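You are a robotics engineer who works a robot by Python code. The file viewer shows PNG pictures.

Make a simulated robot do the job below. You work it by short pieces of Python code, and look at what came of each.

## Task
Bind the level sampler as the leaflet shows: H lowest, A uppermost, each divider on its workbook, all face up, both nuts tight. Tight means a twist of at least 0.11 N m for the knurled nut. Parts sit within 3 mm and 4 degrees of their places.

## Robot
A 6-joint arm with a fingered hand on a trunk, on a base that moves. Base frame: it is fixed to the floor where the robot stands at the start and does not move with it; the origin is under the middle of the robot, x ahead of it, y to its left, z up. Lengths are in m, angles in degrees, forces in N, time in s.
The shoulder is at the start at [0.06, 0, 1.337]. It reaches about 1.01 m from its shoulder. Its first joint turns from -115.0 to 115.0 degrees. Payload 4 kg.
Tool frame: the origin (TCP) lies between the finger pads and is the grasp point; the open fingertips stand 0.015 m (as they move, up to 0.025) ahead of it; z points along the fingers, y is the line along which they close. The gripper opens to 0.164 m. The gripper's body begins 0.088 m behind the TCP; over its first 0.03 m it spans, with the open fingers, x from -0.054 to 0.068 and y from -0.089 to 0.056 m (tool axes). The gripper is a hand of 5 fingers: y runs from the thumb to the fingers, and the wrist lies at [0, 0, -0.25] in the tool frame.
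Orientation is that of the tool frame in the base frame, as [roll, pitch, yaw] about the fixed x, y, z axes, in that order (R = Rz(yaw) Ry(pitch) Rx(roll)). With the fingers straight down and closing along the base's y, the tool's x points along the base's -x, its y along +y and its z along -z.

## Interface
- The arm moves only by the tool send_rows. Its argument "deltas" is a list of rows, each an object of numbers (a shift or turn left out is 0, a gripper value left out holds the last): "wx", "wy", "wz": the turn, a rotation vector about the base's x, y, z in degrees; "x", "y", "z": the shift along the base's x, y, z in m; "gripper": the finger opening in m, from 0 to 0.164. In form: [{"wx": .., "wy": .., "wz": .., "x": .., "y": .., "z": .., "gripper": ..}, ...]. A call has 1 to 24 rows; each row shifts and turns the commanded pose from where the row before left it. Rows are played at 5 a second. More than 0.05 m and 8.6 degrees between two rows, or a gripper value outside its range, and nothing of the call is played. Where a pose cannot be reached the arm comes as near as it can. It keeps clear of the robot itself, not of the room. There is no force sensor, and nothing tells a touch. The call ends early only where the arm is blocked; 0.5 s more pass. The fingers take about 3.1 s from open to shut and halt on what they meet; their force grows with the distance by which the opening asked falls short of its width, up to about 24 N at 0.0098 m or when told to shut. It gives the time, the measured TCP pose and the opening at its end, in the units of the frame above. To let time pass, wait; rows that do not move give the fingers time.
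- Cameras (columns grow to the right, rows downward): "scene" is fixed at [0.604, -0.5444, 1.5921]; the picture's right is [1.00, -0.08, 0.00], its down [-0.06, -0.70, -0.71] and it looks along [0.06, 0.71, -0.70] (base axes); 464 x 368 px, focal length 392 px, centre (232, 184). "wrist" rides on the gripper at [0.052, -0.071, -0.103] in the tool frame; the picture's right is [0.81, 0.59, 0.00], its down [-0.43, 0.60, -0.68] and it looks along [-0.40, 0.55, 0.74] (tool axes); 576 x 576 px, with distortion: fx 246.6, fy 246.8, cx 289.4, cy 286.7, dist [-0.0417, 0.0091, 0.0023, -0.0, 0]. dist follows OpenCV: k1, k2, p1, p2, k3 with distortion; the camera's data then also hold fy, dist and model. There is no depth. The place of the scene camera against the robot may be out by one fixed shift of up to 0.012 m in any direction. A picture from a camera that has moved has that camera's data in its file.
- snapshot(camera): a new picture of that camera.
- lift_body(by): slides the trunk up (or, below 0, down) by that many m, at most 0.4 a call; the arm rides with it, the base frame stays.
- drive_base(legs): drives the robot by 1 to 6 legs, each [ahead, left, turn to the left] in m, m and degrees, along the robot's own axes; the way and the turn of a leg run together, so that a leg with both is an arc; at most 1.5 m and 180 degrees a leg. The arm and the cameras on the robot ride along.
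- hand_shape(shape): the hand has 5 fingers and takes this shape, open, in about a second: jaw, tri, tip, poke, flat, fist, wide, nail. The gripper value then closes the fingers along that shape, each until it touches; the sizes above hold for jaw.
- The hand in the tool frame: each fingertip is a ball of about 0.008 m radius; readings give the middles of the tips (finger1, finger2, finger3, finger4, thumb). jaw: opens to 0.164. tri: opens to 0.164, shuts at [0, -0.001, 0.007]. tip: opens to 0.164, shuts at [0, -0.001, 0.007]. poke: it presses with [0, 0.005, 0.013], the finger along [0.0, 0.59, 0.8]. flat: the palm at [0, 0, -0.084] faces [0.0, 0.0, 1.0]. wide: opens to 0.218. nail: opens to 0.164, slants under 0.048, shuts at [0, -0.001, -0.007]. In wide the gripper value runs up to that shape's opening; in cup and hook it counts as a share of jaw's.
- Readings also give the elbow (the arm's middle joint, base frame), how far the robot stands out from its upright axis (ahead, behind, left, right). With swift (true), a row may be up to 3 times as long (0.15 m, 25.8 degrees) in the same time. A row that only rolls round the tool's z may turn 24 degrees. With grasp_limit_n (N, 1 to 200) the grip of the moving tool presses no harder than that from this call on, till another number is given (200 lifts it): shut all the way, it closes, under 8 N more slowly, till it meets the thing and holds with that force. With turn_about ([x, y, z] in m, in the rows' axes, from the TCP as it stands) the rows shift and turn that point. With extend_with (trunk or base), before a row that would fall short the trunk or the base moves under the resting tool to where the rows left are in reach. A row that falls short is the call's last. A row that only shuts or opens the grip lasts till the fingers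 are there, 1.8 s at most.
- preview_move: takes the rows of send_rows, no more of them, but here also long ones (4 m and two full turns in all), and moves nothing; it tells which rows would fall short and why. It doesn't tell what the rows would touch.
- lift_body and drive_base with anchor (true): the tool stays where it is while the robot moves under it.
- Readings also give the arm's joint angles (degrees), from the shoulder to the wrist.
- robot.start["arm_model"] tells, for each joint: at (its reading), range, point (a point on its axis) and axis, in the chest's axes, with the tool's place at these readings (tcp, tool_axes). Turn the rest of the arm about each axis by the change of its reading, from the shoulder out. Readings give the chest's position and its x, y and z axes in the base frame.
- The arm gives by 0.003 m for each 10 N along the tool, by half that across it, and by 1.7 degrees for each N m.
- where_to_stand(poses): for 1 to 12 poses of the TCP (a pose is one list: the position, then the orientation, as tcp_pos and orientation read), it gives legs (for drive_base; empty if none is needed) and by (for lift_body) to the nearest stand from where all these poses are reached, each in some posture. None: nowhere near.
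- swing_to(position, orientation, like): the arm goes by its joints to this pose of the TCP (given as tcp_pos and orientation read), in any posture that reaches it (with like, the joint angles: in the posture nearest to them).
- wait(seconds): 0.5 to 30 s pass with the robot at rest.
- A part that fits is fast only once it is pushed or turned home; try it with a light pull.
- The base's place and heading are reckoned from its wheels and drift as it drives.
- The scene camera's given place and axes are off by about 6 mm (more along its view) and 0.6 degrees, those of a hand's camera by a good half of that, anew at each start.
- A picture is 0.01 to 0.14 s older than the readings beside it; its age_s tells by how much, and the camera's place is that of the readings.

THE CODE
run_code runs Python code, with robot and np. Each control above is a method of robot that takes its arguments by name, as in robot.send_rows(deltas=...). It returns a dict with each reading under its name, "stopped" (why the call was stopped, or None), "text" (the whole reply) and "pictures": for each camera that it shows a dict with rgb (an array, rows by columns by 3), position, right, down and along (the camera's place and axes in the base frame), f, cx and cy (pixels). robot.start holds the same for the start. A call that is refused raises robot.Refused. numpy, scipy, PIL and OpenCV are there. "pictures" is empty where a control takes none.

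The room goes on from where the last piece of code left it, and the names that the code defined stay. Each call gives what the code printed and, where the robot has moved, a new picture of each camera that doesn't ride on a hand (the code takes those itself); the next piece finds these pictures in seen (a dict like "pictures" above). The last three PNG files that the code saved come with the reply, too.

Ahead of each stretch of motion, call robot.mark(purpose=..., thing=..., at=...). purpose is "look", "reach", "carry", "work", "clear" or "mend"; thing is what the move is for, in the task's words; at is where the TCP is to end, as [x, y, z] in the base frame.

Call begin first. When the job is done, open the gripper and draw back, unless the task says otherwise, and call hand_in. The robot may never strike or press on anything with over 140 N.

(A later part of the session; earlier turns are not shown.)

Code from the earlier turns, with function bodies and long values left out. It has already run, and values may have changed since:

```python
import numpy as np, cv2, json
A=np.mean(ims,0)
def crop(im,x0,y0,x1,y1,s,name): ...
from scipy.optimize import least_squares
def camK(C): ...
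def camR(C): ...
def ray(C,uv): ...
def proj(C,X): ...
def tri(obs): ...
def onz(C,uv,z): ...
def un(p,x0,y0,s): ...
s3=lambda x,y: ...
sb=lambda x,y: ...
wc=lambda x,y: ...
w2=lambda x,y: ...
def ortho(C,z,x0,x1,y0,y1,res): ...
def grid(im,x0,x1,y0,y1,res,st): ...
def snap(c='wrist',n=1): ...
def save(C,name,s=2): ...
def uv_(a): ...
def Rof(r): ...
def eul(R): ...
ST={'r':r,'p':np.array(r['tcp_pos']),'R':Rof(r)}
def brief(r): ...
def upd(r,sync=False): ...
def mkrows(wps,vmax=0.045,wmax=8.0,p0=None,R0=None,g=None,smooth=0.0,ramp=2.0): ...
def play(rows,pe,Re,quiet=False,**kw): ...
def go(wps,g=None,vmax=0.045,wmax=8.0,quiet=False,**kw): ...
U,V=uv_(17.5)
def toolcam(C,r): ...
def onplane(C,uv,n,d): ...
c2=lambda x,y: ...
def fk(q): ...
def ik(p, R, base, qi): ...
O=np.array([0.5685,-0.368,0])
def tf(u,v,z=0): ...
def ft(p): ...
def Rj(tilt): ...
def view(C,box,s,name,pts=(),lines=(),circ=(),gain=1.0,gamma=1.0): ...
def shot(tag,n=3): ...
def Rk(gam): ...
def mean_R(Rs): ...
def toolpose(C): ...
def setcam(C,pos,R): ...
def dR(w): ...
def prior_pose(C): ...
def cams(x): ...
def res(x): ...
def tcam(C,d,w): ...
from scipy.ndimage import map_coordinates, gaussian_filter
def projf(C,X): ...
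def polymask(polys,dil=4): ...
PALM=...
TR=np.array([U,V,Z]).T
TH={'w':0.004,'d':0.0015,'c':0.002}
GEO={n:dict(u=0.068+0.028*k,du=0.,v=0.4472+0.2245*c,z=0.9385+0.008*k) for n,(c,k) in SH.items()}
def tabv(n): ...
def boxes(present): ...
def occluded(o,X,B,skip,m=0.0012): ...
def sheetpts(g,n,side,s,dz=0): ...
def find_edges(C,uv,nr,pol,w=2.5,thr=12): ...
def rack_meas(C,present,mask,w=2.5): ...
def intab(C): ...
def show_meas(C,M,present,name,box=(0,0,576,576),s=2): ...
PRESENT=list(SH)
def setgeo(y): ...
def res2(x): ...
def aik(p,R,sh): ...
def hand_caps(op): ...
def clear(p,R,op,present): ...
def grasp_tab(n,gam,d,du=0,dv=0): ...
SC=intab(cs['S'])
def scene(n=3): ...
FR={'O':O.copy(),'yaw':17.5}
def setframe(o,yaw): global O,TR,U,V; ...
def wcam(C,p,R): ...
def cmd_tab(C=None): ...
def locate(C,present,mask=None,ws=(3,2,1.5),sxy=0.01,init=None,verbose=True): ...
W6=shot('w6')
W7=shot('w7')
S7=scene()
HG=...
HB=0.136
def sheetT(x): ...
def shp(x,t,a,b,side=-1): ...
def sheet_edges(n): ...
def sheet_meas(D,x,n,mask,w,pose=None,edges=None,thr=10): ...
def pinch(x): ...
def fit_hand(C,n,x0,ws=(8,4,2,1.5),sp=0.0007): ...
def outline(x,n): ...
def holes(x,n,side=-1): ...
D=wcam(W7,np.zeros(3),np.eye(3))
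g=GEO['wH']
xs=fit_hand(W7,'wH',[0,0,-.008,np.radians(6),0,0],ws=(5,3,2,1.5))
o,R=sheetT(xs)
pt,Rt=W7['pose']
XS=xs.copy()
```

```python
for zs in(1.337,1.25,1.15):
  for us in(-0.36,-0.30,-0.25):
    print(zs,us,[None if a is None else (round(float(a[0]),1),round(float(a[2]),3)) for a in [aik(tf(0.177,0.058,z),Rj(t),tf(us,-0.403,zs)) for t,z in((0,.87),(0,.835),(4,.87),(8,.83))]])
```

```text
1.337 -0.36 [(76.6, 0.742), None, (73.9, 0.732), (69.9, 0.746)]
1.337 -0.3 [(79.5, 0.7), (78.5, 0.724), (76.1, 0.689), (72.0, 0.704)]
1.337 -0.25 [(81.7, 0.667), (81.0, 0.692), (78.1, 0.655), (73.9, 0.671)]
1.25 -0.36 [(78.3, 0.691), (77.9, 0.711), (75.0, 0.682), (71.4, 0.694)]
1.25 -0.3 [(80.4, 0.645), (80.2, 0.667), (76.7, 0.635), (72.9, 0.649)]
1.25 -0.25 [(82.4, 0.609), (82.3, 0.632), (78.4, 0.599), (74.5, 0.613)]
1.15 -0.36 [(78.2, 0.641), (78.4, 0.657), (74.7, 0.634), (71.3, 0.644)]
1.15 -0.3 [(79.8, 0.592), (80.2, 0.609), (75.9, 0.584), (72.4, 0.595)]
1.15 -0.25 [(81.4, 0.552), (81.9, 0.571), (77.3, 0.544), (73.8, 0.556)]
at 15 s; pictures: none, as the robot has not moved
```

```python
def drive_to(u,v):
    b=ST['r']['robot x, y, heading'];t=tf(u,v);h=np.radians(b[2]);d=t[:2]-np.array(b[:2])
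    dh=(FR['yaw']-17.5-b[2]);dh=dh if abs(dh)>2 else 0
    leg=[float(d[0]*np.cos(h)+d[1]*np.sin(h)),float(-d[0]*np.sin(h)+d[1]*np.cos(h)),float(dh)]
    r=robot.drive_base(legs=[leg]);b2=r['robot x, y, heading']
    Rz=dR([0,0,np.radians(b2[2]-b[2])])
    ST['p']=np.r_[b2[:2],0]+Rz@(ST['p']-np.r_[b[:2],0]);ST['R']=Rz@ST['R'];upd(r)
    print('leg',np.round(leg,3));brief(r);print('  err mm',np.round((np.array(r['tcp_pos'])-ST['p'])*1e3,1),'base in table',ft(np.r_[b2[:2],0]))
    return r
r=drive_to(-0.375,-0.385)
W8=shot('w8');save(W8,'a.png');S8=scene()
xs=fit_hand(W8,'wH',XS,ws=(4,2,1.5))
```

```text
leg [ 0.324 -0.851  0.   ]
t 20.6 stop None tcp [0.822, -0.5544, 1.1362] [172.1, 0.0, 107.7] open 0.0035 q [-37.3, 23.9, 0.0, 111.3, -4.4, 37.4, 23.0] base [0.3392, -0.8699, 0.0] trunk [-0.865, 0.125]
  err mm [-2.9  9.8  0.9] base in table [-0.3696 -0.4097  0.    ]
w8 cam in tool (reading) [ 0.0507 -0.0708 -0.1023] (cmd) [ 0.0605 -0.0705 -0.1034]
in hand mm [ 1.2  0.9 -4.7] deg [6.49 0.83 0.63] pinch -0.0 {'fore': 30, 'spine': 69, 'bot': 2} med 0.03
at 21 s; pictures: scene, a.png
```

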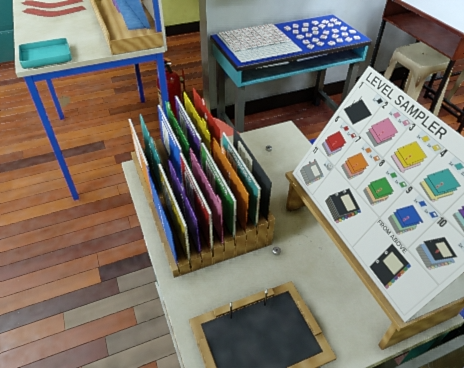

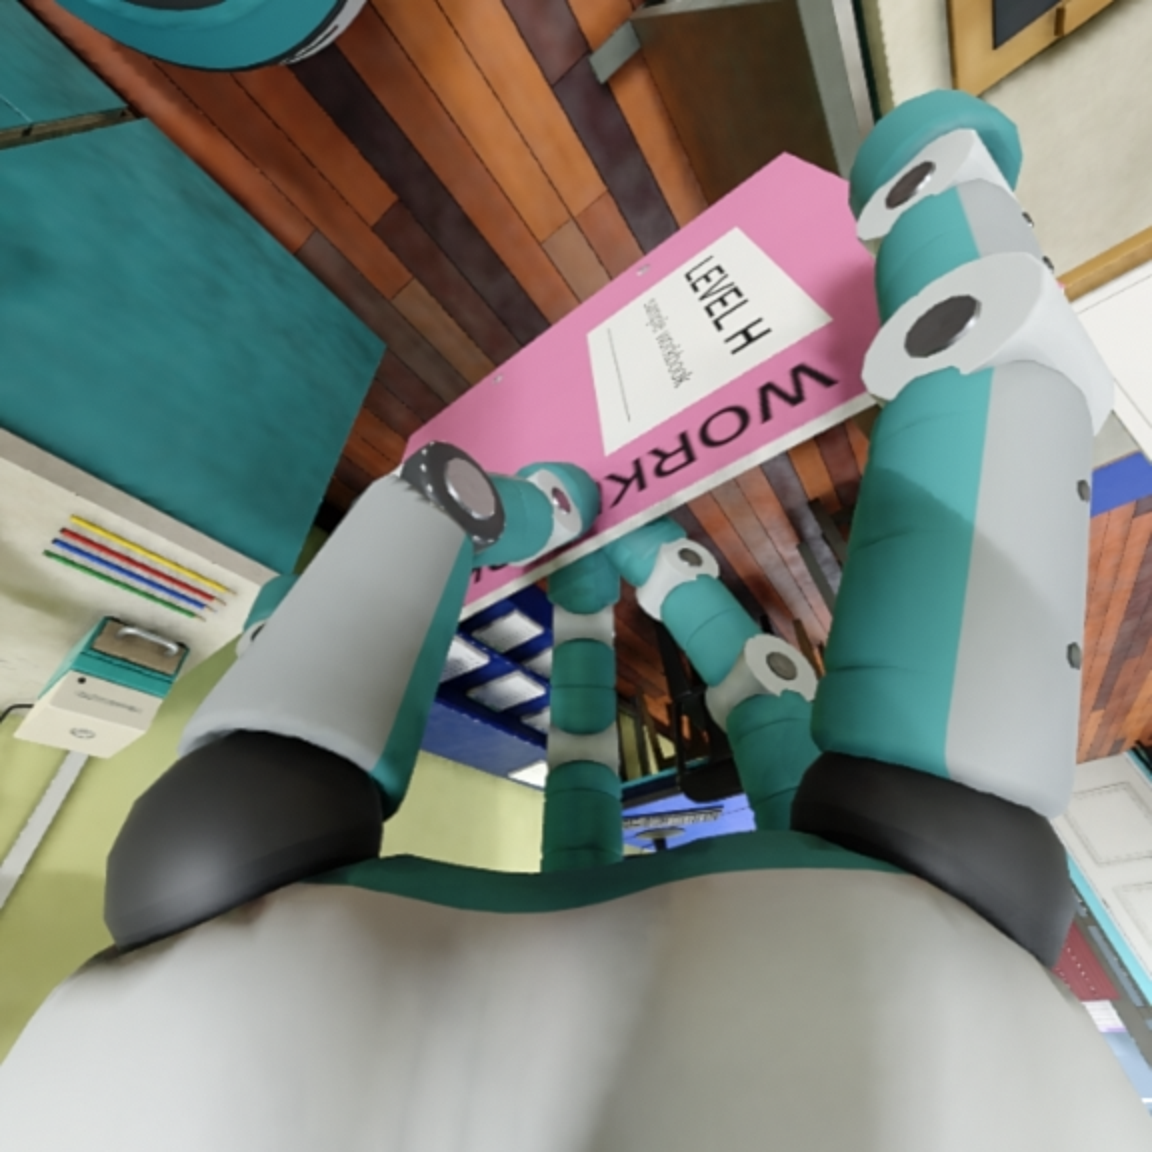

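```python
def resync(C):
    p,R=toolpose(C);ST['p']=(2*p+np.array(ST['r']['tcp_pos']))/3;C['cmd']=(ST['p'].copy(),ST['R'].copy())
resync(W8);print(ft(ST['p']))
D=wcam(W8,*cmd_tab());print(onz(D,w2(955,96),0.783),onz(D,w2(993,48),0.789))
def ikq(p,R,qi=None):
    r=ST['r'];b=r['robot x, y, heading'];c=r['chest position']
    return ik(p,R,(c[0],c[1],b[2],c[2]),r['joint angles'] if qi is None else qi)
def trace(rows):
    p=ST['p'].copy();R=ST['R'].copy();q=None;out=[]
    for w in rows:
        p=p+[w.get(k,0) for k in 'xyz'];R=dR(np.radians([w.get(k,0) for k in('wx','wy','wz')]))@R;q,e=ikq(p,R,q);out.append(q)
    return np.round(np.array(out)[:,[0,1,3,4,5,6]]).astype(int)
rows,pe,Re=mkrows([(tf(0.177,0.0,0.89),Rj(5))],wmax=7)
print(trace(rows));print(robot.preview_move(deltas=rows)['text'])
```

```text
[ 0.186  -0.2551  1.136 ]
[0.3044 0.0173 0.783 ] [0.2904 0.0378 0.789 ]
[[-37  25 111  -2  38  22]
 [-36  27 109   3  39  21]
 [-36  30 106  10  41  19]
 [-35  34 103  17  44  17]
 [-34  37 101  24  46  16]
 [-33  40  99  30  48  14]
 [-33  44  97  36  50  14]
 [-32  47  95  42  52  13]
 [-32  51  93  48  54  12]
 [-31  55  91  54  56  12]
 [-31  59  89  60  59  11]
 [-31  63  87  65  61  11]
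 [-31  67  85  71  63  11]
 [-31  71  83  77  66  12]
 [-32  75  81  83  69  12]
 [-33  79  78  88  71  13]
 [-34  84  75  94  74  14]
 [-35  88  72 100  77  16]
 [-36  91  70 105  79  17]
 [-37  93  69 107  79  18]]
every row is in reach
fingertips at the last pose, as now bent (base frame): [[0.82, -0.28, 0.919], [0.741, -0.306, 0.881], [0.731, -0.311, 0.882], [0.65, -0.334, 0.917], [0.736, -0.309, 0.896]]
at 21 s; pictures: scene
```

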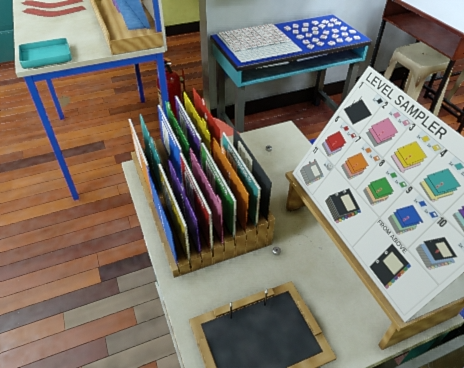

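```python
setframe(O+0.004*U-0.016*V,17.5)
def path_poses(rows):
    p=ST['p'].copy();R=ST['R'].copy();out=[]
    for w in rows:
        p=p+[w.get(k,0) for k in 'xyz'];R=dR(np.radians([w.get(k,0) for k in('wx','wy','wz')]))@R;out.append((ft(p),TR.T@R))
    return out
rows,pe,Re=mkrows([(tf(0.177,0.015,0.882),Rj(7))],wmax=7)
for p,R in path_poses(rows)[8::2]: print(np.round(p+outline(XS,'wH')[2:4]@R.T,3).tolist())
pv=robot.preview_move(deltas=rows);print(pv['text'][:60],trace(rows)[-1])
assert pv['text'].startswith('every row')
r=play(rows,pe,Re);print(r['fingertips'])
W9=shot('w9');save(W9,'a.png');S9=scene();crop(S9['rgb'],160,248,350,368,6,'b.png')
```

```text
[[0.199, 0.038, 0.957], [0.072, -0.111, 0.882]]
[[0.213, 0.07, 0.948], [0.058, -0.05, 0.873]]
[[0.23, 0.098, 0.937], [0.051, 0.01, 0.871]]
[[0.248, 0.121, 0.923], [0.052, 0.066, 0.873]]
[[0.268, 0.14, 0.905], [0.061, 0.118, 0.877]]
[[0.284, 0.153, 0.887], [0.074, 0.157, 0.882]]
every row is in reach
fingertips at the last pose, as now be [-37  93  68 106  77  19]
t 25.8 stop None tcp [0.7406, -0.3147, 0.8827] [-97.0, -0.2, 17.7] open 0.0041 q [-36.8, 92.2, 0.0, 68.5, 106.0, 77.2, 18.3] base [0.3392, -0.8699, 0.0] trunk [-0.865, 0.125]
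  err mm [-0.8 -0.2  0.7] deg [ 0.06 -0.19  0.2 ]
[[0.0889, -0.029, 0.0054], [0.0051, 0.006, 0.0058], [-0.0061, 0.0052, 0.0047], [-0.0891, -0.0283, 0.005], [0.0004, -0.0078, 0.006]]
w9 cam in tool (reading) [ 0.0514 -0.0708 -0.1034] (cmd) [ 0.0506 -0.0718 -0.1033]
at 26 s; pictures: scene, a.png, b.png
```

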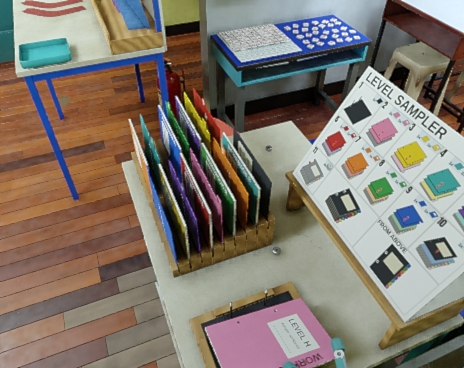

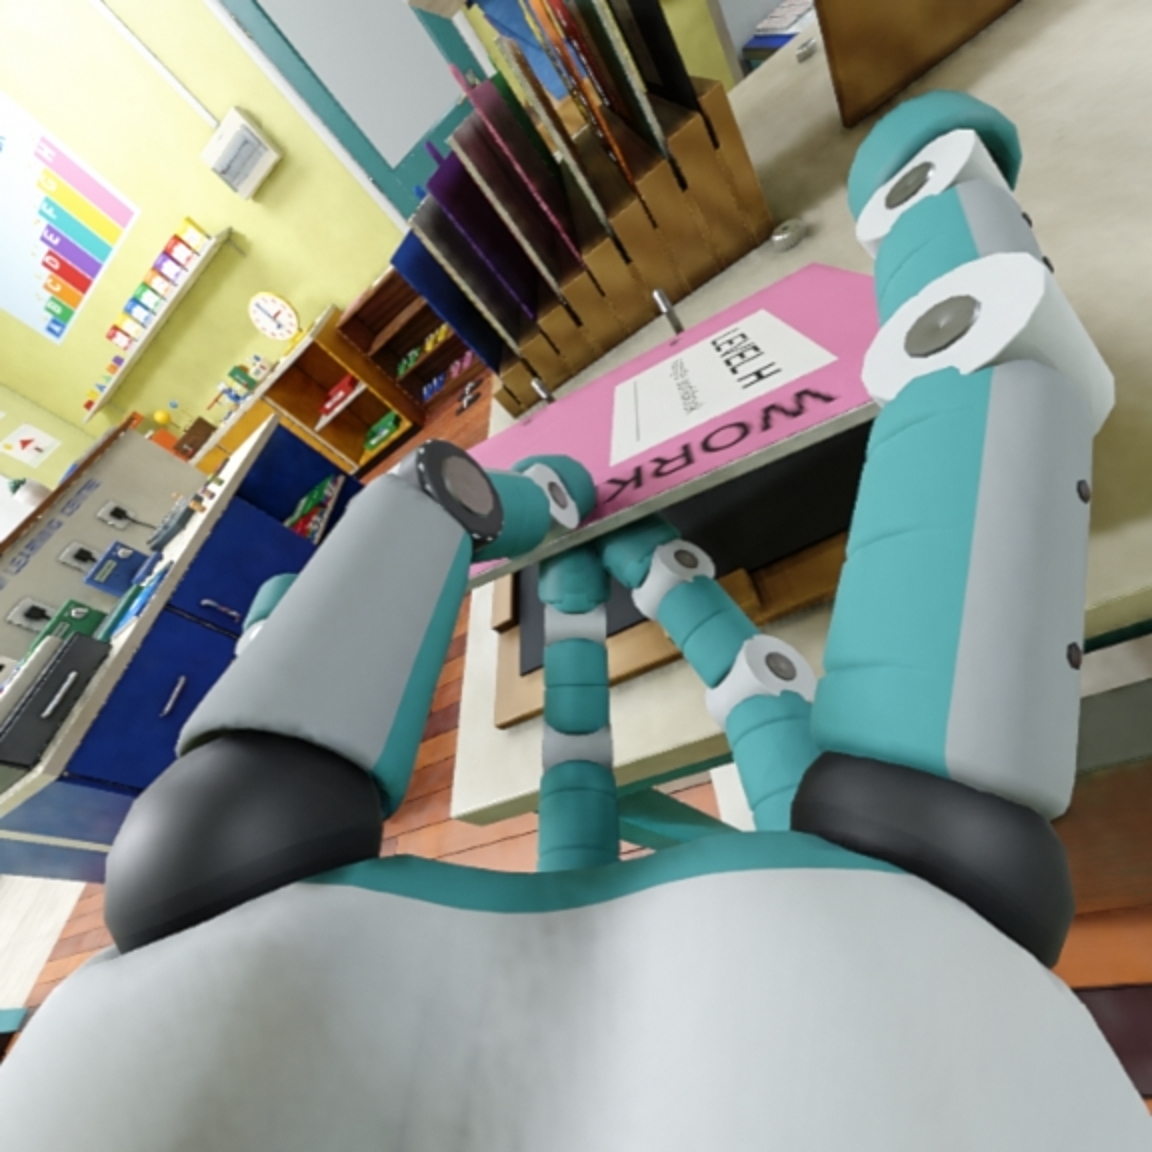

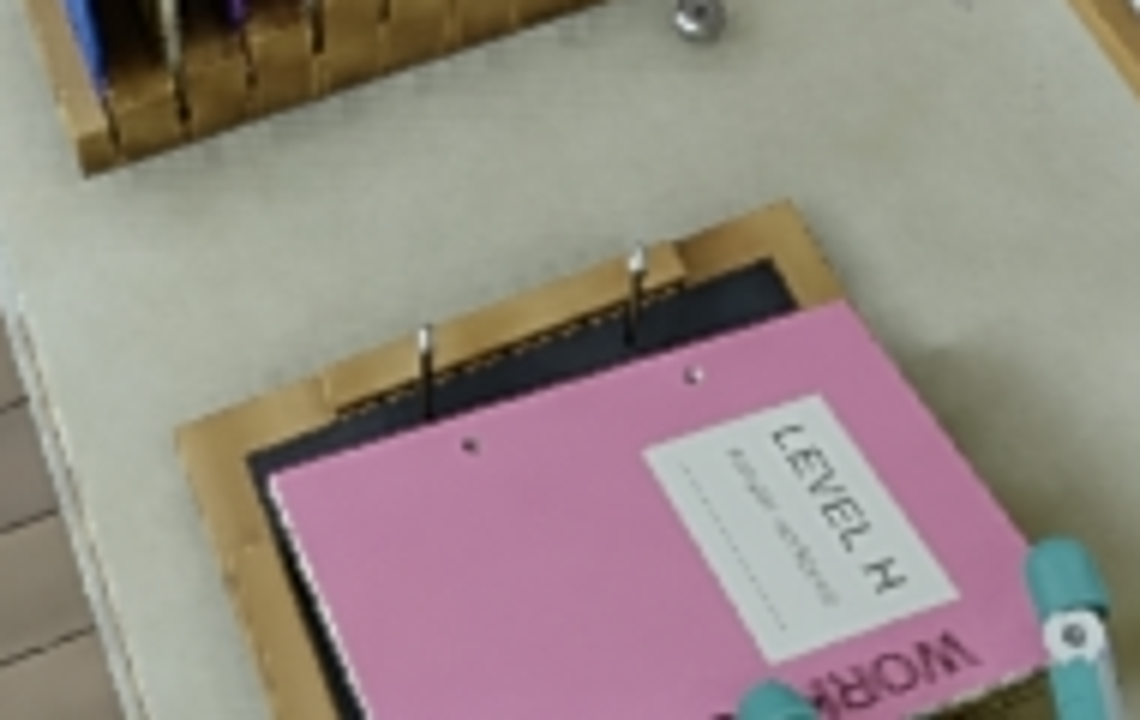

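```python
crop(W9['rgb'],250,130,360,225,11,'a.png');crop(W9['rgb'],230,0,450,220,5,'b.png');crop(S9['rgb'],220,280,285,330,18,'c.png')
```

```text
at 26 s; pictures: a.png, b.png, c.png
```

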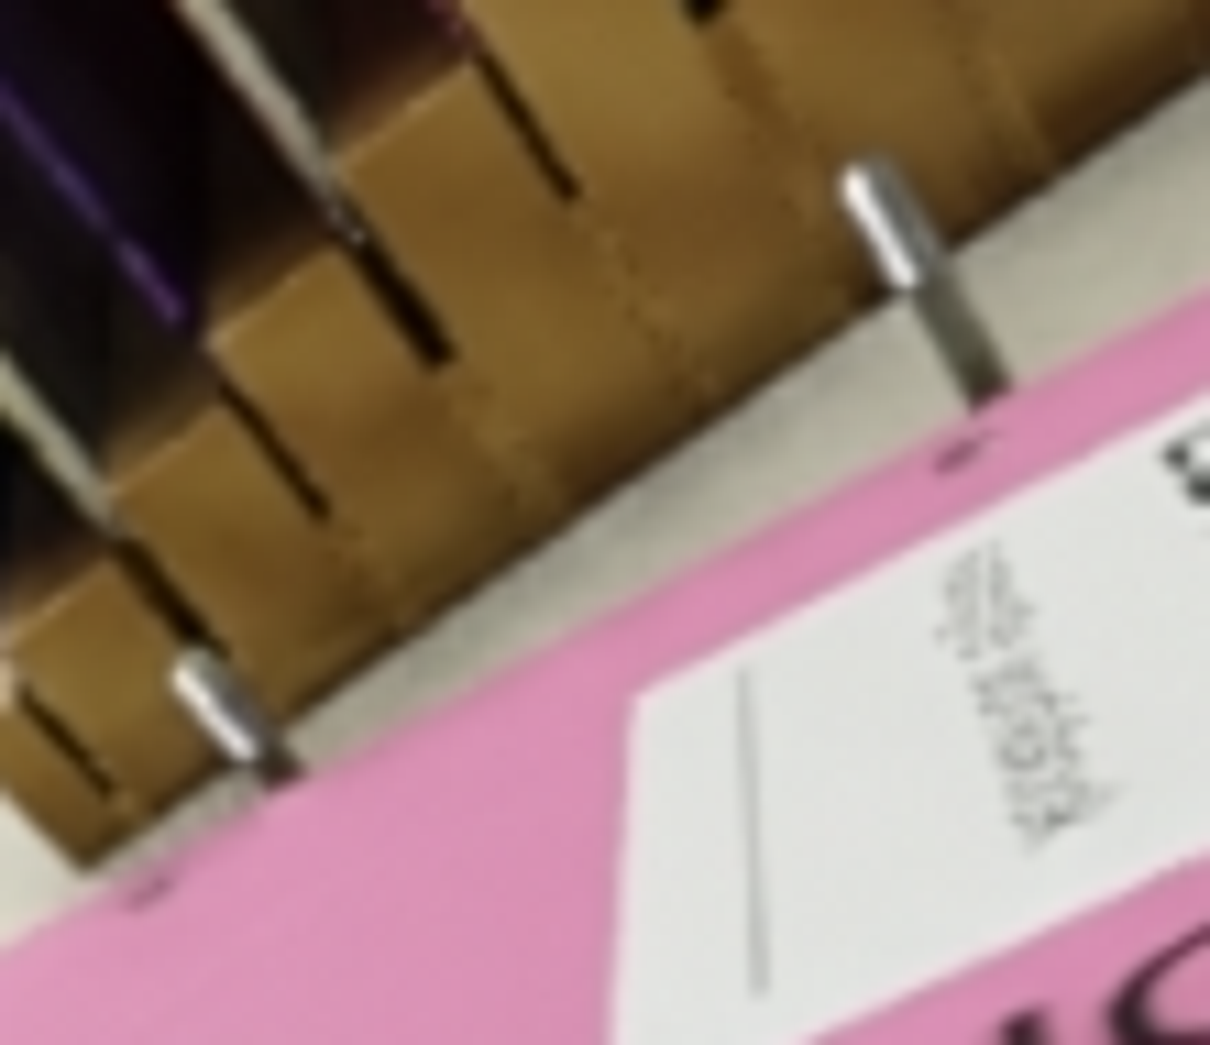

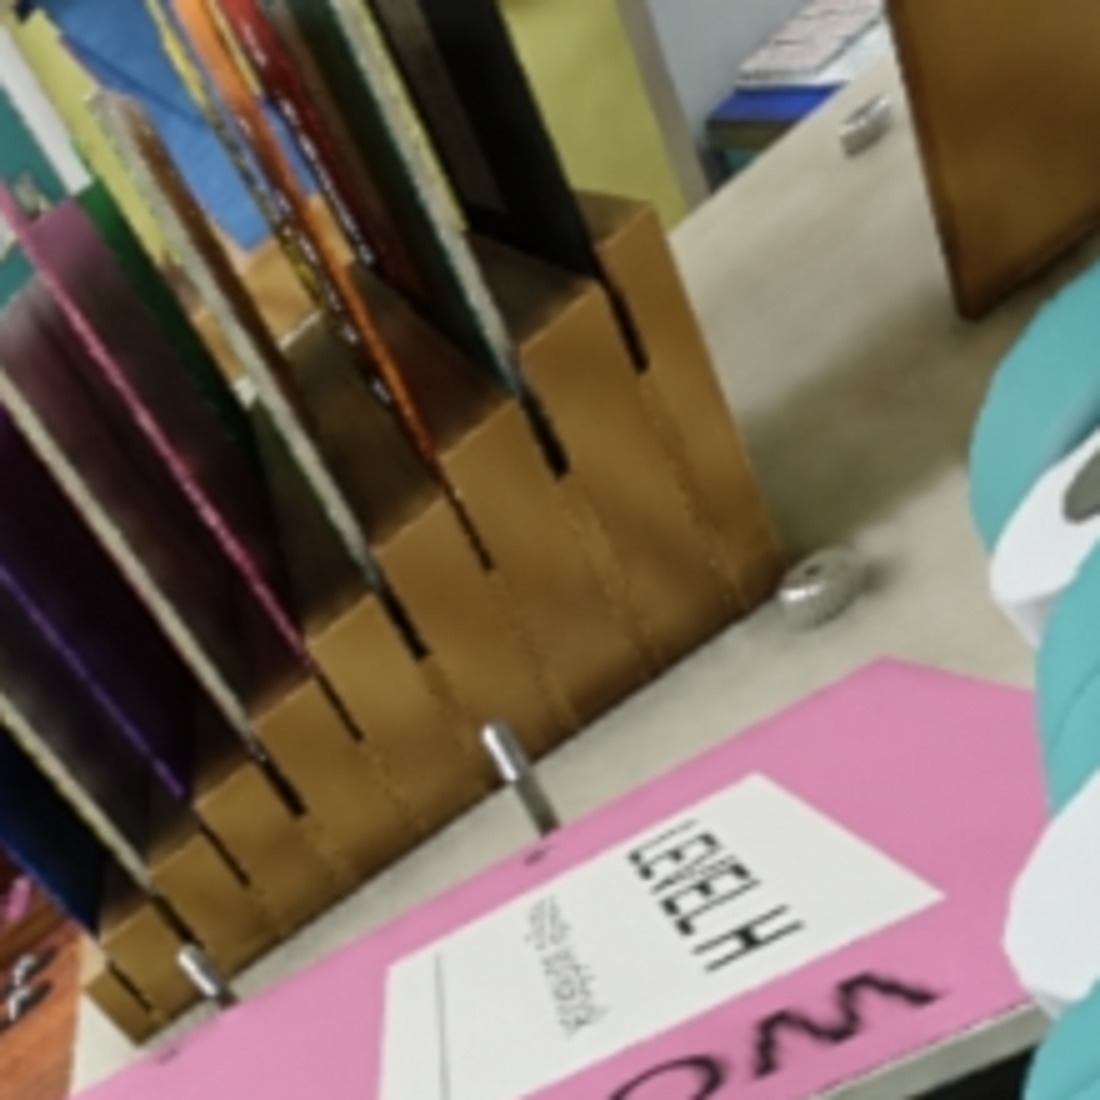

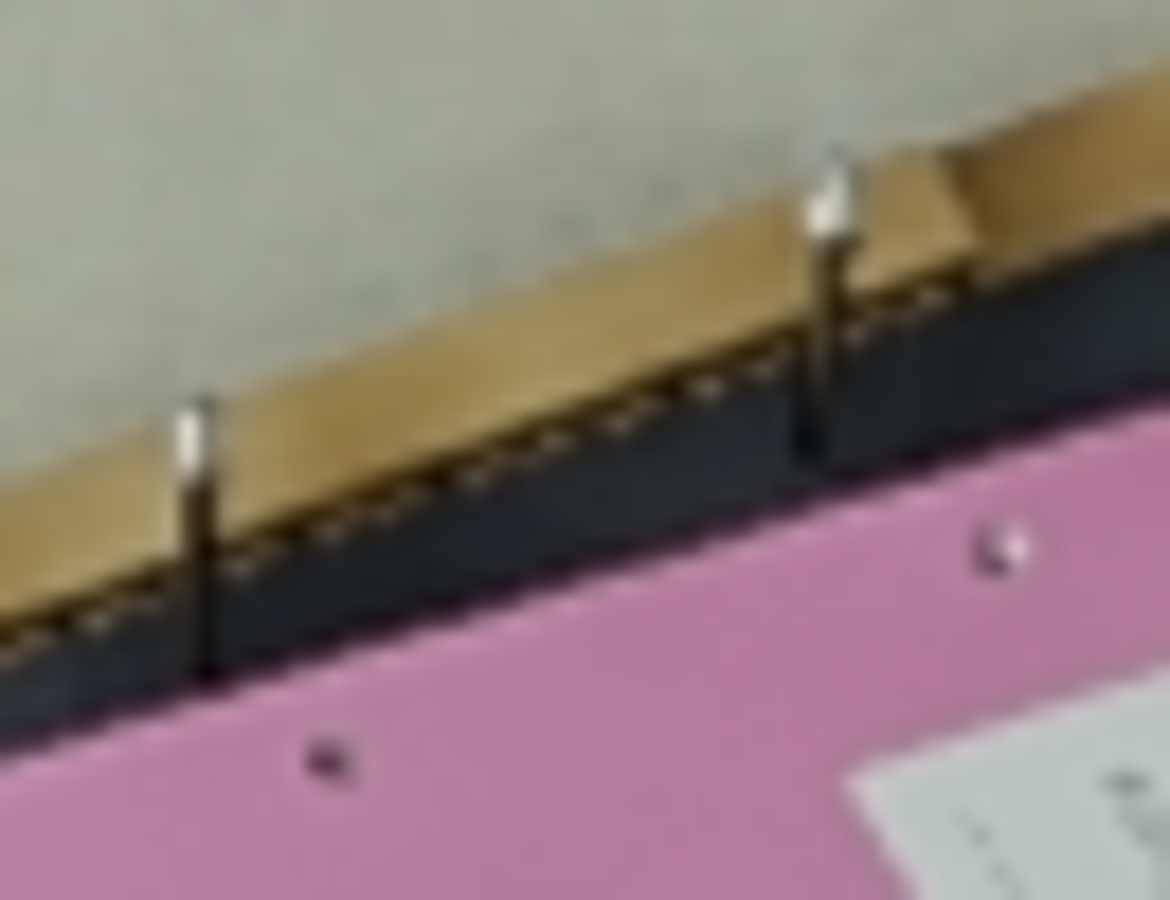

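```python
_se=sheet_edges
LB=dict(a0=.0106,a1=.0755,b0=.0293,b1=.1139)
def sheet_edges(n):
    E=_se(n)
    if n[0]=='w':
        a=np.arange(LB['a0']+.003,LB['a1']-.002,.003);b=np.arange(LB['b0']+.004,LB['b1']-.003,.004)
        E+=[('l0',a,0*a+LB['b0'],(.001,0),(0,-.001),-1),('l1',a,0*a+LB['b1'],(.001,0),(0,.001),-1),('l2',0*b+LB['a0'],b,(0,.001),(-.001,0),-1),('l3',0*b+LB['a1'],b,(0,.001),(.001,0),-1)]
    return E
def fit_hand_pts(C,n,obs,x0):
    D=wcam(C,np.zeros(3),np.eye(3));ab=np.array([o[0] for o in obs]);uv=np.array([o[1] for o in obs])
    return least_squares(lambda x:np.r_[(projf(D,shp(x,TH[n[0]],ab[:,0],ab[:,1]))-uv).ravel(),pinch(x)/.0005],x0,x_scale=.01).x
xs=fit_hand_pts(W9,'wH',[((.105,.148),w2(815,262)),((LB['a0'],LB['b1']),w2(616,386)),((LB['a1'],LB['b1']),w2(763,308)),((LB['a1'],LB['b0']),w2(837,358)),((LB['a0'],LB['b0']),w2(609,464))],XS)
xs=fit_hand(W9,'wH',xs,ws=(2,1.5,1.5),sp=.001)
JG=dict(u=0.178,v=0.1885,yaw=0.,zt=0.857,zc=0.789,zb=0.786,z0=0.778)
def jp(a,b,z):
    a,b,z=np.broadcast_arrays(np.atleast_1d(a).astype(float),np.atleast_1d(b).astype(float),np.atleast_1d(z).astype(float));c,s=np.cos(JG['yaw']),np.sin(JG['yaw'])
    return np.stack([JG['u']+c*a-s*b,JG['v']+s*a+c*b,z],1)
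def jlines():
    return [jp([-.105,.105,.105,-.105,-.105],[.012,.012,-.136,-.136,.012],JG['zc']),jp([-.125,.125,.125,-.125,-.125],[.032,.032,-.156,-.156,.032],JG['zb']),jp(-.04,0,[JG['zc'],JG['zt']]),jp(.04,0,[JG['zc'],JG['zt']])]
pt,Rt=cmd_tab(W9);D=wcam(W9,pt,Rt)
view(D,(200,0,560,440),3,'a.png',lines=jlines()+[pt+outline(xs,'wH')@Rt.T])
SA=dict(SC);SA['rgb']=A;view(SA,(180,270,345,368),7,'b.png',lines=jlines())
view(S9,(180,270,355,368),7,'c.png',lines=[pt+outline(xs,'wH')@Rt.T],pts=[pt+holes(xs,'wH')@Rt.T])
print(pt+holes(xs,'wH')@Rt.T)
```

```text
in hand mm [-1.2 -3.1 -4.3] deg [-7.66  0.31  6.38] pinch 1.3 {'fore': 13, 'spine': 52, 'top': 14, 'l0': 20, 'l1': 19, 'l2': 20, 'l3': 20} med 0.1
[[0.136  0.1442 0.8575]
 [0.2155 0.1422 0.8488]]
at 26 s; pictures: a.png, b.png, c.png
```

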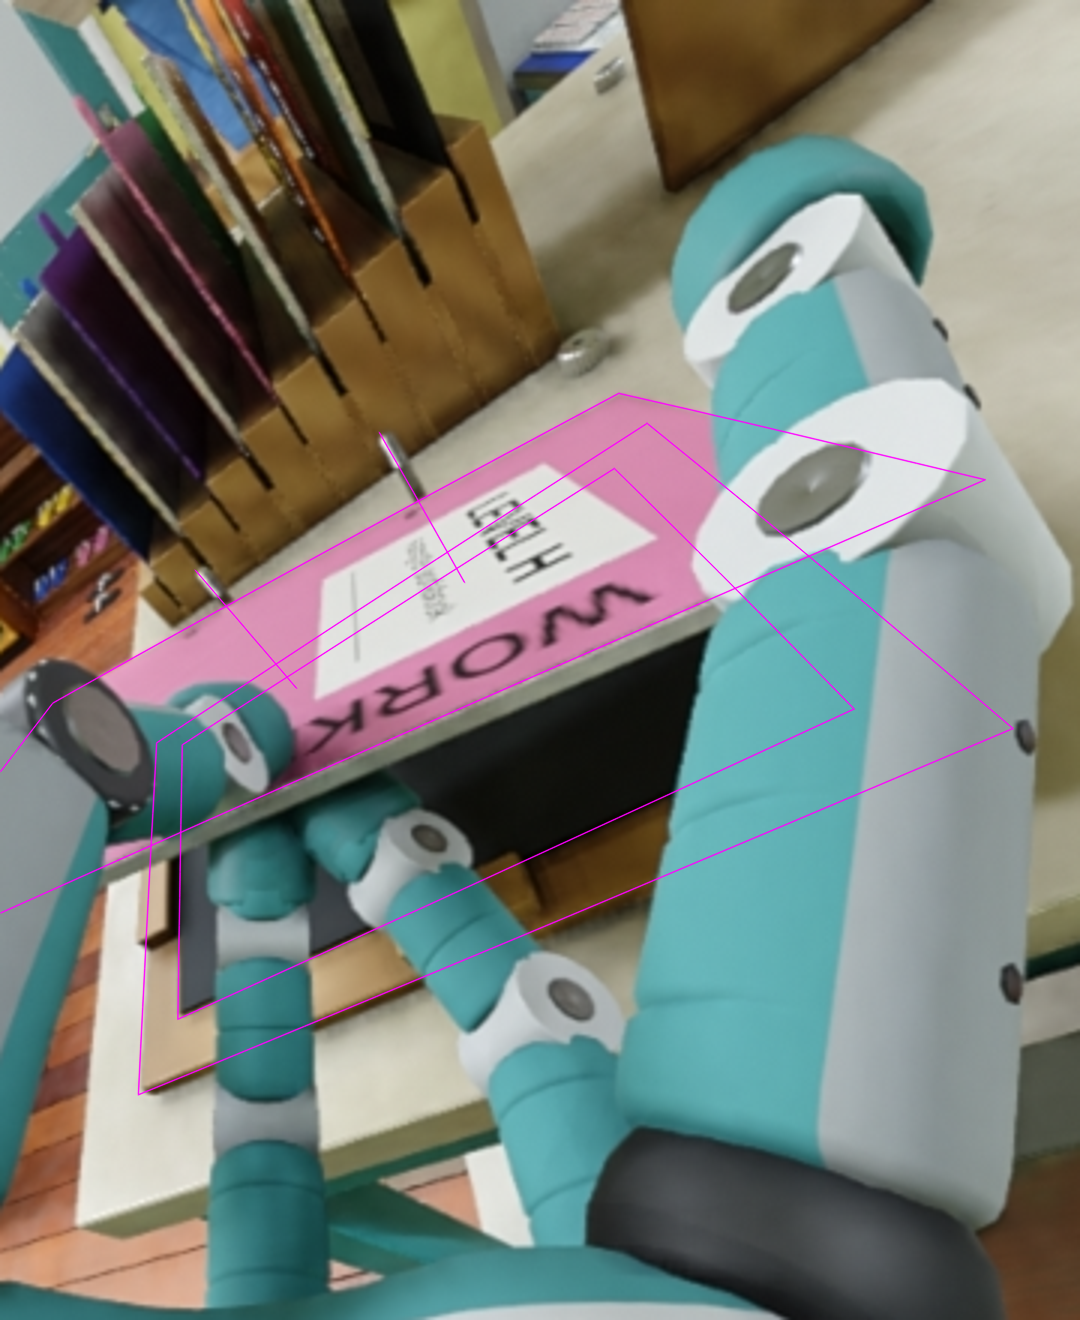

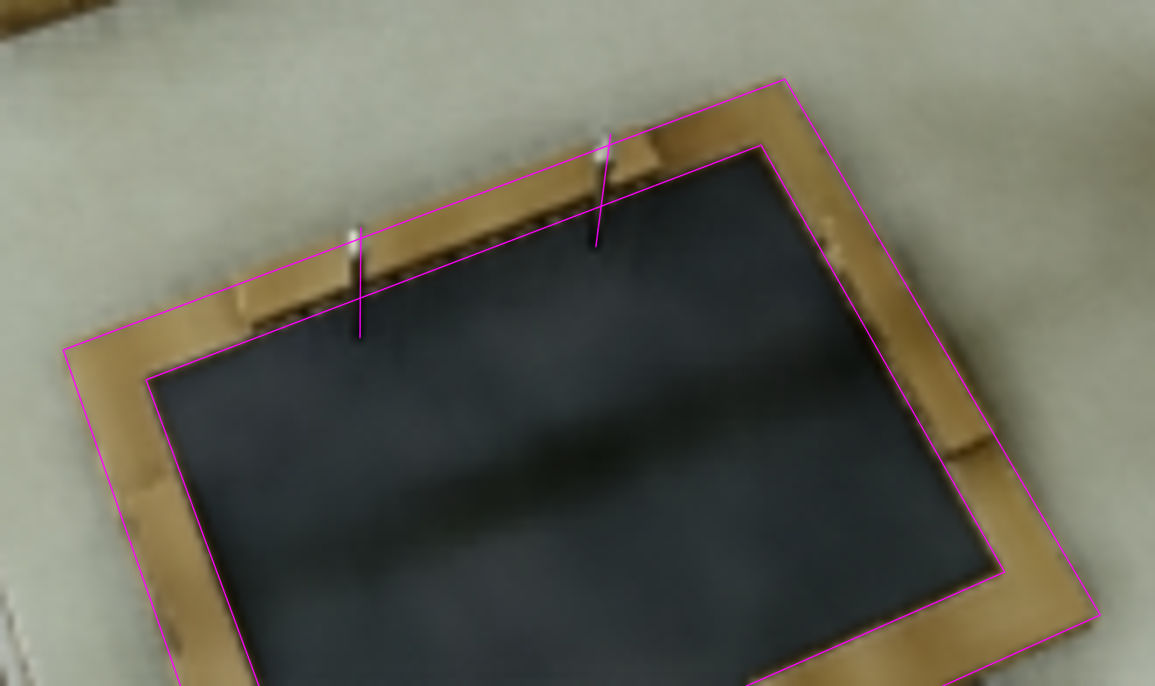

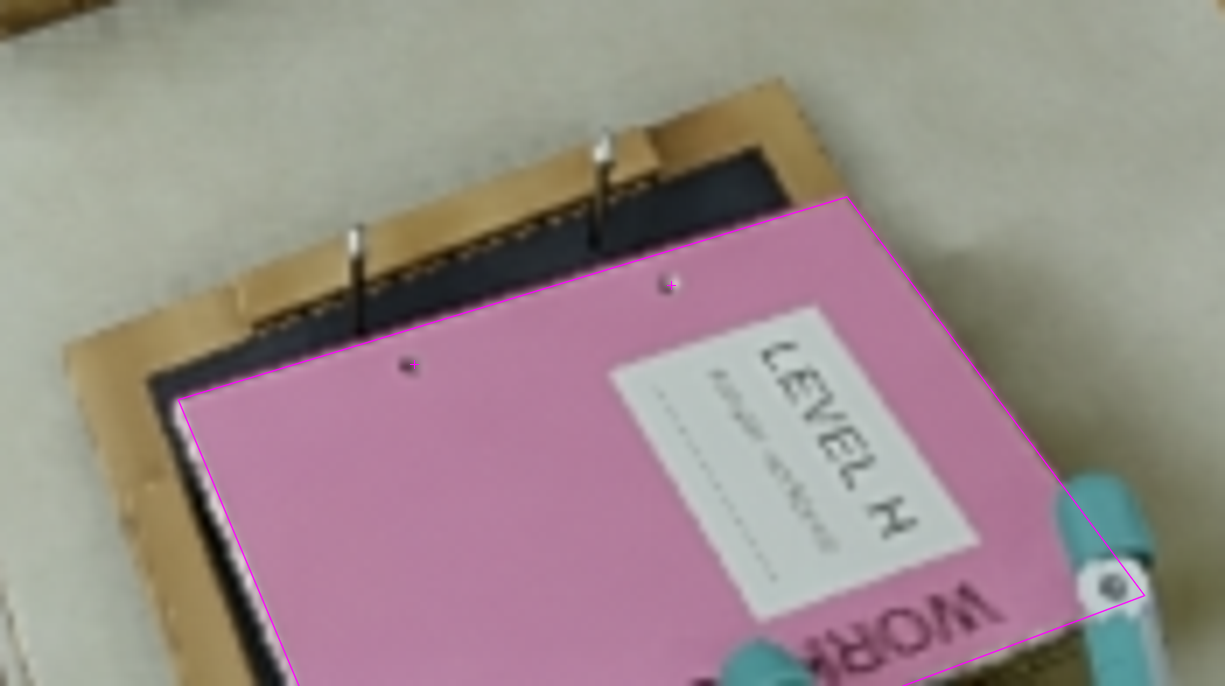

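```python
def smo(C):
    if 'sm' not in C: C['sm']=gaussian_filter(np.asarray(C['rgb'],float),(0.5,0.5,0))
    return C
HJ=HG|polymask([[(535,875),(538,560),(600,535),(660,510),(715,560),(810,660),(825,760),(755,835),(705,720),(635,610),(612,600),(622,860)]],dil=3)
def line_meas(D,fn,s,mask,w,pol=0,thr=8,keep=None):
    X=fn(s);uv=projf(D,X);tt=projf(D,fn(s+.001))-uv;tt/=np.linalg.norm(tt,axis=1)[:,None];nr=np.stack([-tt[:,1],tt[:,0]],1)
    H,Wd=D['rgb'].shape[:2];ok=(uv.min(1)>4)&(uv[:,0]<Wd-5)&(uv[:,1]<H-5)&((X-D['position'])@D['along']>0.02)
    if mask is not None:
        ii=np.clip(np.round(uv).astype(int),0,[Wd-1,H-1]);ok&=~mask[ii[:,1],ii[:,0]]
    if ok.sum()<2: return None
    off,k=find_edges(D,uv[ok],nr[ok],pol,w,thr)
    if k.sum()<2: return None
    return (fn,s[ok][k],(uv[ok]+off[:,None]*nr[ok])[k],nr[ok][k])
def lres(D,M): return np.concatenate([((projf(D,fn(s))-uv)*nr).sum(1) for fn,s,uv,nr in M]) if M else np.zeros(0)
ar=np.arange
JG.update(ma=0.02,mb=0.02,zb=0.786)
def jig_edges(kind):
    E=[]
    if kind=='S':
        E=[(lambda s:jp(s,.012,JG['zc']),np.r_[ar(-.102,-.065,.003),ar(.066,.103,.003)]),(lambda s:jp(s,-.136,JG['zc']),ar(0,.103,.003)),
           (lambda s:jp(-.105,s,JG['zc']),ar(-.018,.01,.003)),(lambda s:jp(.105,s,JG['zc']),np.r_[ar(-.018,.01,.003),ar(-.133,-.108,.003)]),
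           (lambda s:jp(s,.012+JG['mb'],JG['zb']),np.r_[ar(-.12,-.065,.003),ar(.066,.12,.003)]),(lambda s:jp(.105+JG['ma'],s,JG['zb']),np.r_[ar(-.018,.028,.003),ar(-.15,-.108,.003)])]
    else:
        E=[(lambda s:jp(-.105,s,JG['zc']),ar(-.133,-.105,.002)),(lambda s:jp(-.105-JG['ma'],s,JG['zb']),ar(-.153,-.105,.002))]
        E+=[(lambda s:jp(s,-.136,JG['zc']-.0015),ar(-.102,-.03,.002)),(lambda s:jp(s,-.136-JG['mb'],JG['zb']),ar(-.12,-.03,.002))]
    return E
smo(W9);smo(S9);smo(SA)
PW=[(-.04,un((193,662),250,130,11),un((283,775),250,130,11)),(.04,un((863,167),250,130,11),un((990,395),250,130,11))]
PS=[(-.04,un((194,405),220,280,18),un((203,682),220,280,18)),(.04,un((835,168),220,280,18),un((806,445),220,280,18))]
def scene_mask(p,R,extra=()):
    m=np.zeros((368,464),np.uint8);caps=hand_caps(0.002)[:9]+[('f',np.array([sx*.089,-.029,.006]),np.array([sx*.05,-.016,-.09]),.012,.014) for sx in(-1,1)]
    for nm,a,b,r0,r1 in caps:
        uv=projf(SC,p+np.array([a,b])@R.T);cv2.line(m,tuple(np.round(uv[0]).astype(int).tolist()),tuple(np.round(uv[1]).astype(int).tolist()),1,20)
    return m>0
def sc_edges(n): return [(nm,a,b,tg,out,-1) for nm,a,b,tg,out,sd in sheet_edges(n) if nm!='fore' and not(nm=='bot' and n[0]=='w')]
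p0,R0=cmd_tab(W9);keys=['u','v','yaw','zt','zc','zb','ma','mb'];J0=np.array([0.178,0.1885,0,0.857,0.789,0.786,.02,.02]);Js=np.array([.005,.005,.02,.005,.002,.003,.002,.002])
def unpack(x):
    JG.update(dict(zip(keys,x[12:20])));return p0+x[:3],dR(x[3:6])@R0,x[6:12]
x=np.r_[np.zeros(6),xs,J0]
for w in(3,2,1.5):
    p,R,xh=unpack(x);D=wcam(W9,p,R);DT=wcam(W9,np.zeros(3),np.eye(3))
    Mh=sheet_meas(DT,xh,'wH',HG,w);Ms=sheet_meas(S9,xh,'wH',scene_mask(p,R),min(w,2),pose=(p,R),edges=sc_edges('wH'))
    Mj=[m for m in(line_meas(D,fn,s,HJ,w) for fn,s in jig_edges('W')) if m];Mk=[m for m in(line_meas(SA,fn,s,None,min(w,1.5)) for fn,s in jig_edges('S')) if m]
    def parts(x):
        p,R,xh=unpack(x);D=wcam(W9,p,R);e={}
        e['hand']=np.concatenate([((projf(DT,shp(xh,.004,a,b,sd))-uv)*nr).sum(1)/.6 for nm,a,b,sd,uv,nr in Mh])
        e['sc']=np.concatenate([((projf(S9,p+shp(xh,.004,a,b,sd)@R.T)-uv)*nr).sum(1)/.6 for nm,a,b,sd,uv,nr in Ms])
        e['jw']=lres(D,Mj)/1.0;e['js']=lres(SA,Mk)/.6
        for k,(Cc,PPo,sg) in dict(pw=(D,PW,.15),ps=(SA,PS,.25)).items():
            o=[]
            for a,t,b in PPo:
                q=projf(Cc,jp(a,0,[JG['zt'],JG['zc']]));d=q[1]-q[0];d/=np.linalg.norm(d);nn=np.array([-d[1],d[0]])
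                o+=[(q[0]-t)@nn/sg,(q[0]-t)@d/(3*sg),(q[0]-b)@nn/sg]
            e[k]=np.array(o)
        e['pr']=np.r_[x[:6]/[.01,.01,.001,.003,.003,.02],(x[12:]-J0)/Js,pinch(xh)/.0015]
        return e
    so=least_squares(lambda x:np.concatenate(list(parts(x).values())),x,loss='cauchy',f_scale=2,x_scale=.01);x=so.x
e=parts(x);print({k:(len(v),round(float(np.median(np.abs(v))),2)) for k,v in e.items()});print(e['pw'],e['ps'])
p,R,xh=unpack(x);print('tool',x[:3]*1e3,np.degrees(x[3:6]),'sheet',xh[:3]*1e3,np.degrees(xh[3:]),pinch(xh));print({k:round(float(v),4) for k,v in JG.items()})
print(np.sqrt(np.diag(np.linalg.inv(so.jac.T@so.jac)))*1e3)
print('holes',p+holes(xh,'wH')@R.T)
X9=x.copy();W9['pose']=(p,R);W9['xs']=xh
view(wcam(W9,p,R),(250,130,360,225),11,'a.png',lines=[jp(a,0,[JG['zc'],JG['zt']]) for a in(-.0425,-.0375,.0375,.0425)],pts=[p+holes(xh,'wH')@R.T])
view(S9,(220,280,285,330),18,'b.png',lines=[jp(a,0,[JG['zc'],JG['zt']]) for a in(-.04,.04)],pts=[p+holes(xh,'wH')@R.T])
```

```text
{'hand': (160, 0.18), 'sc': (173, 0.14), 'jw': (63, 0.27), 'js': (121, 0.2), 'pw': (6, 0.33), 'ps': (6, 0.78), 'pr': (15, 0.23)}
[ 2.4062  0.1011 -0.2727 -0.3939  0.019  -0.8887] [-1.2544 -0.147   1.1569 -1.8875 -0.4016 -0.3578]
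tool [-2.0541 -1.7279  4.0643] [ 0.0694 -0.0927  0.1158] sheet [-1.2476 -2.8432 -3.8519] [-7.5955  0.3573  6.3528] 0.0010710008770416653
{'u': 0.1769, 'v': 0.188, 'yaw': -0.0023, 'zt': 0.8587, 'zc': 0.7924, 'zb': 0.7896, 'z0': 0.778, 'ma': 0.0204, 'mb': 0.0203}
[0.4451 0.4406 1.0407 2.4994 2.5033 1.9659 0.1654 0.1916 0.2999 0.8861 1.8764 1.2924 0.3624 0.4573 1.6288 1.0026 1.067  1.0698 0.4576 0.2297]
holes [[0.1338 0.1429 0.8614]
 [0.2133 0.141  0.8529]]
at 26 s; pictures: a.png, b.png
```

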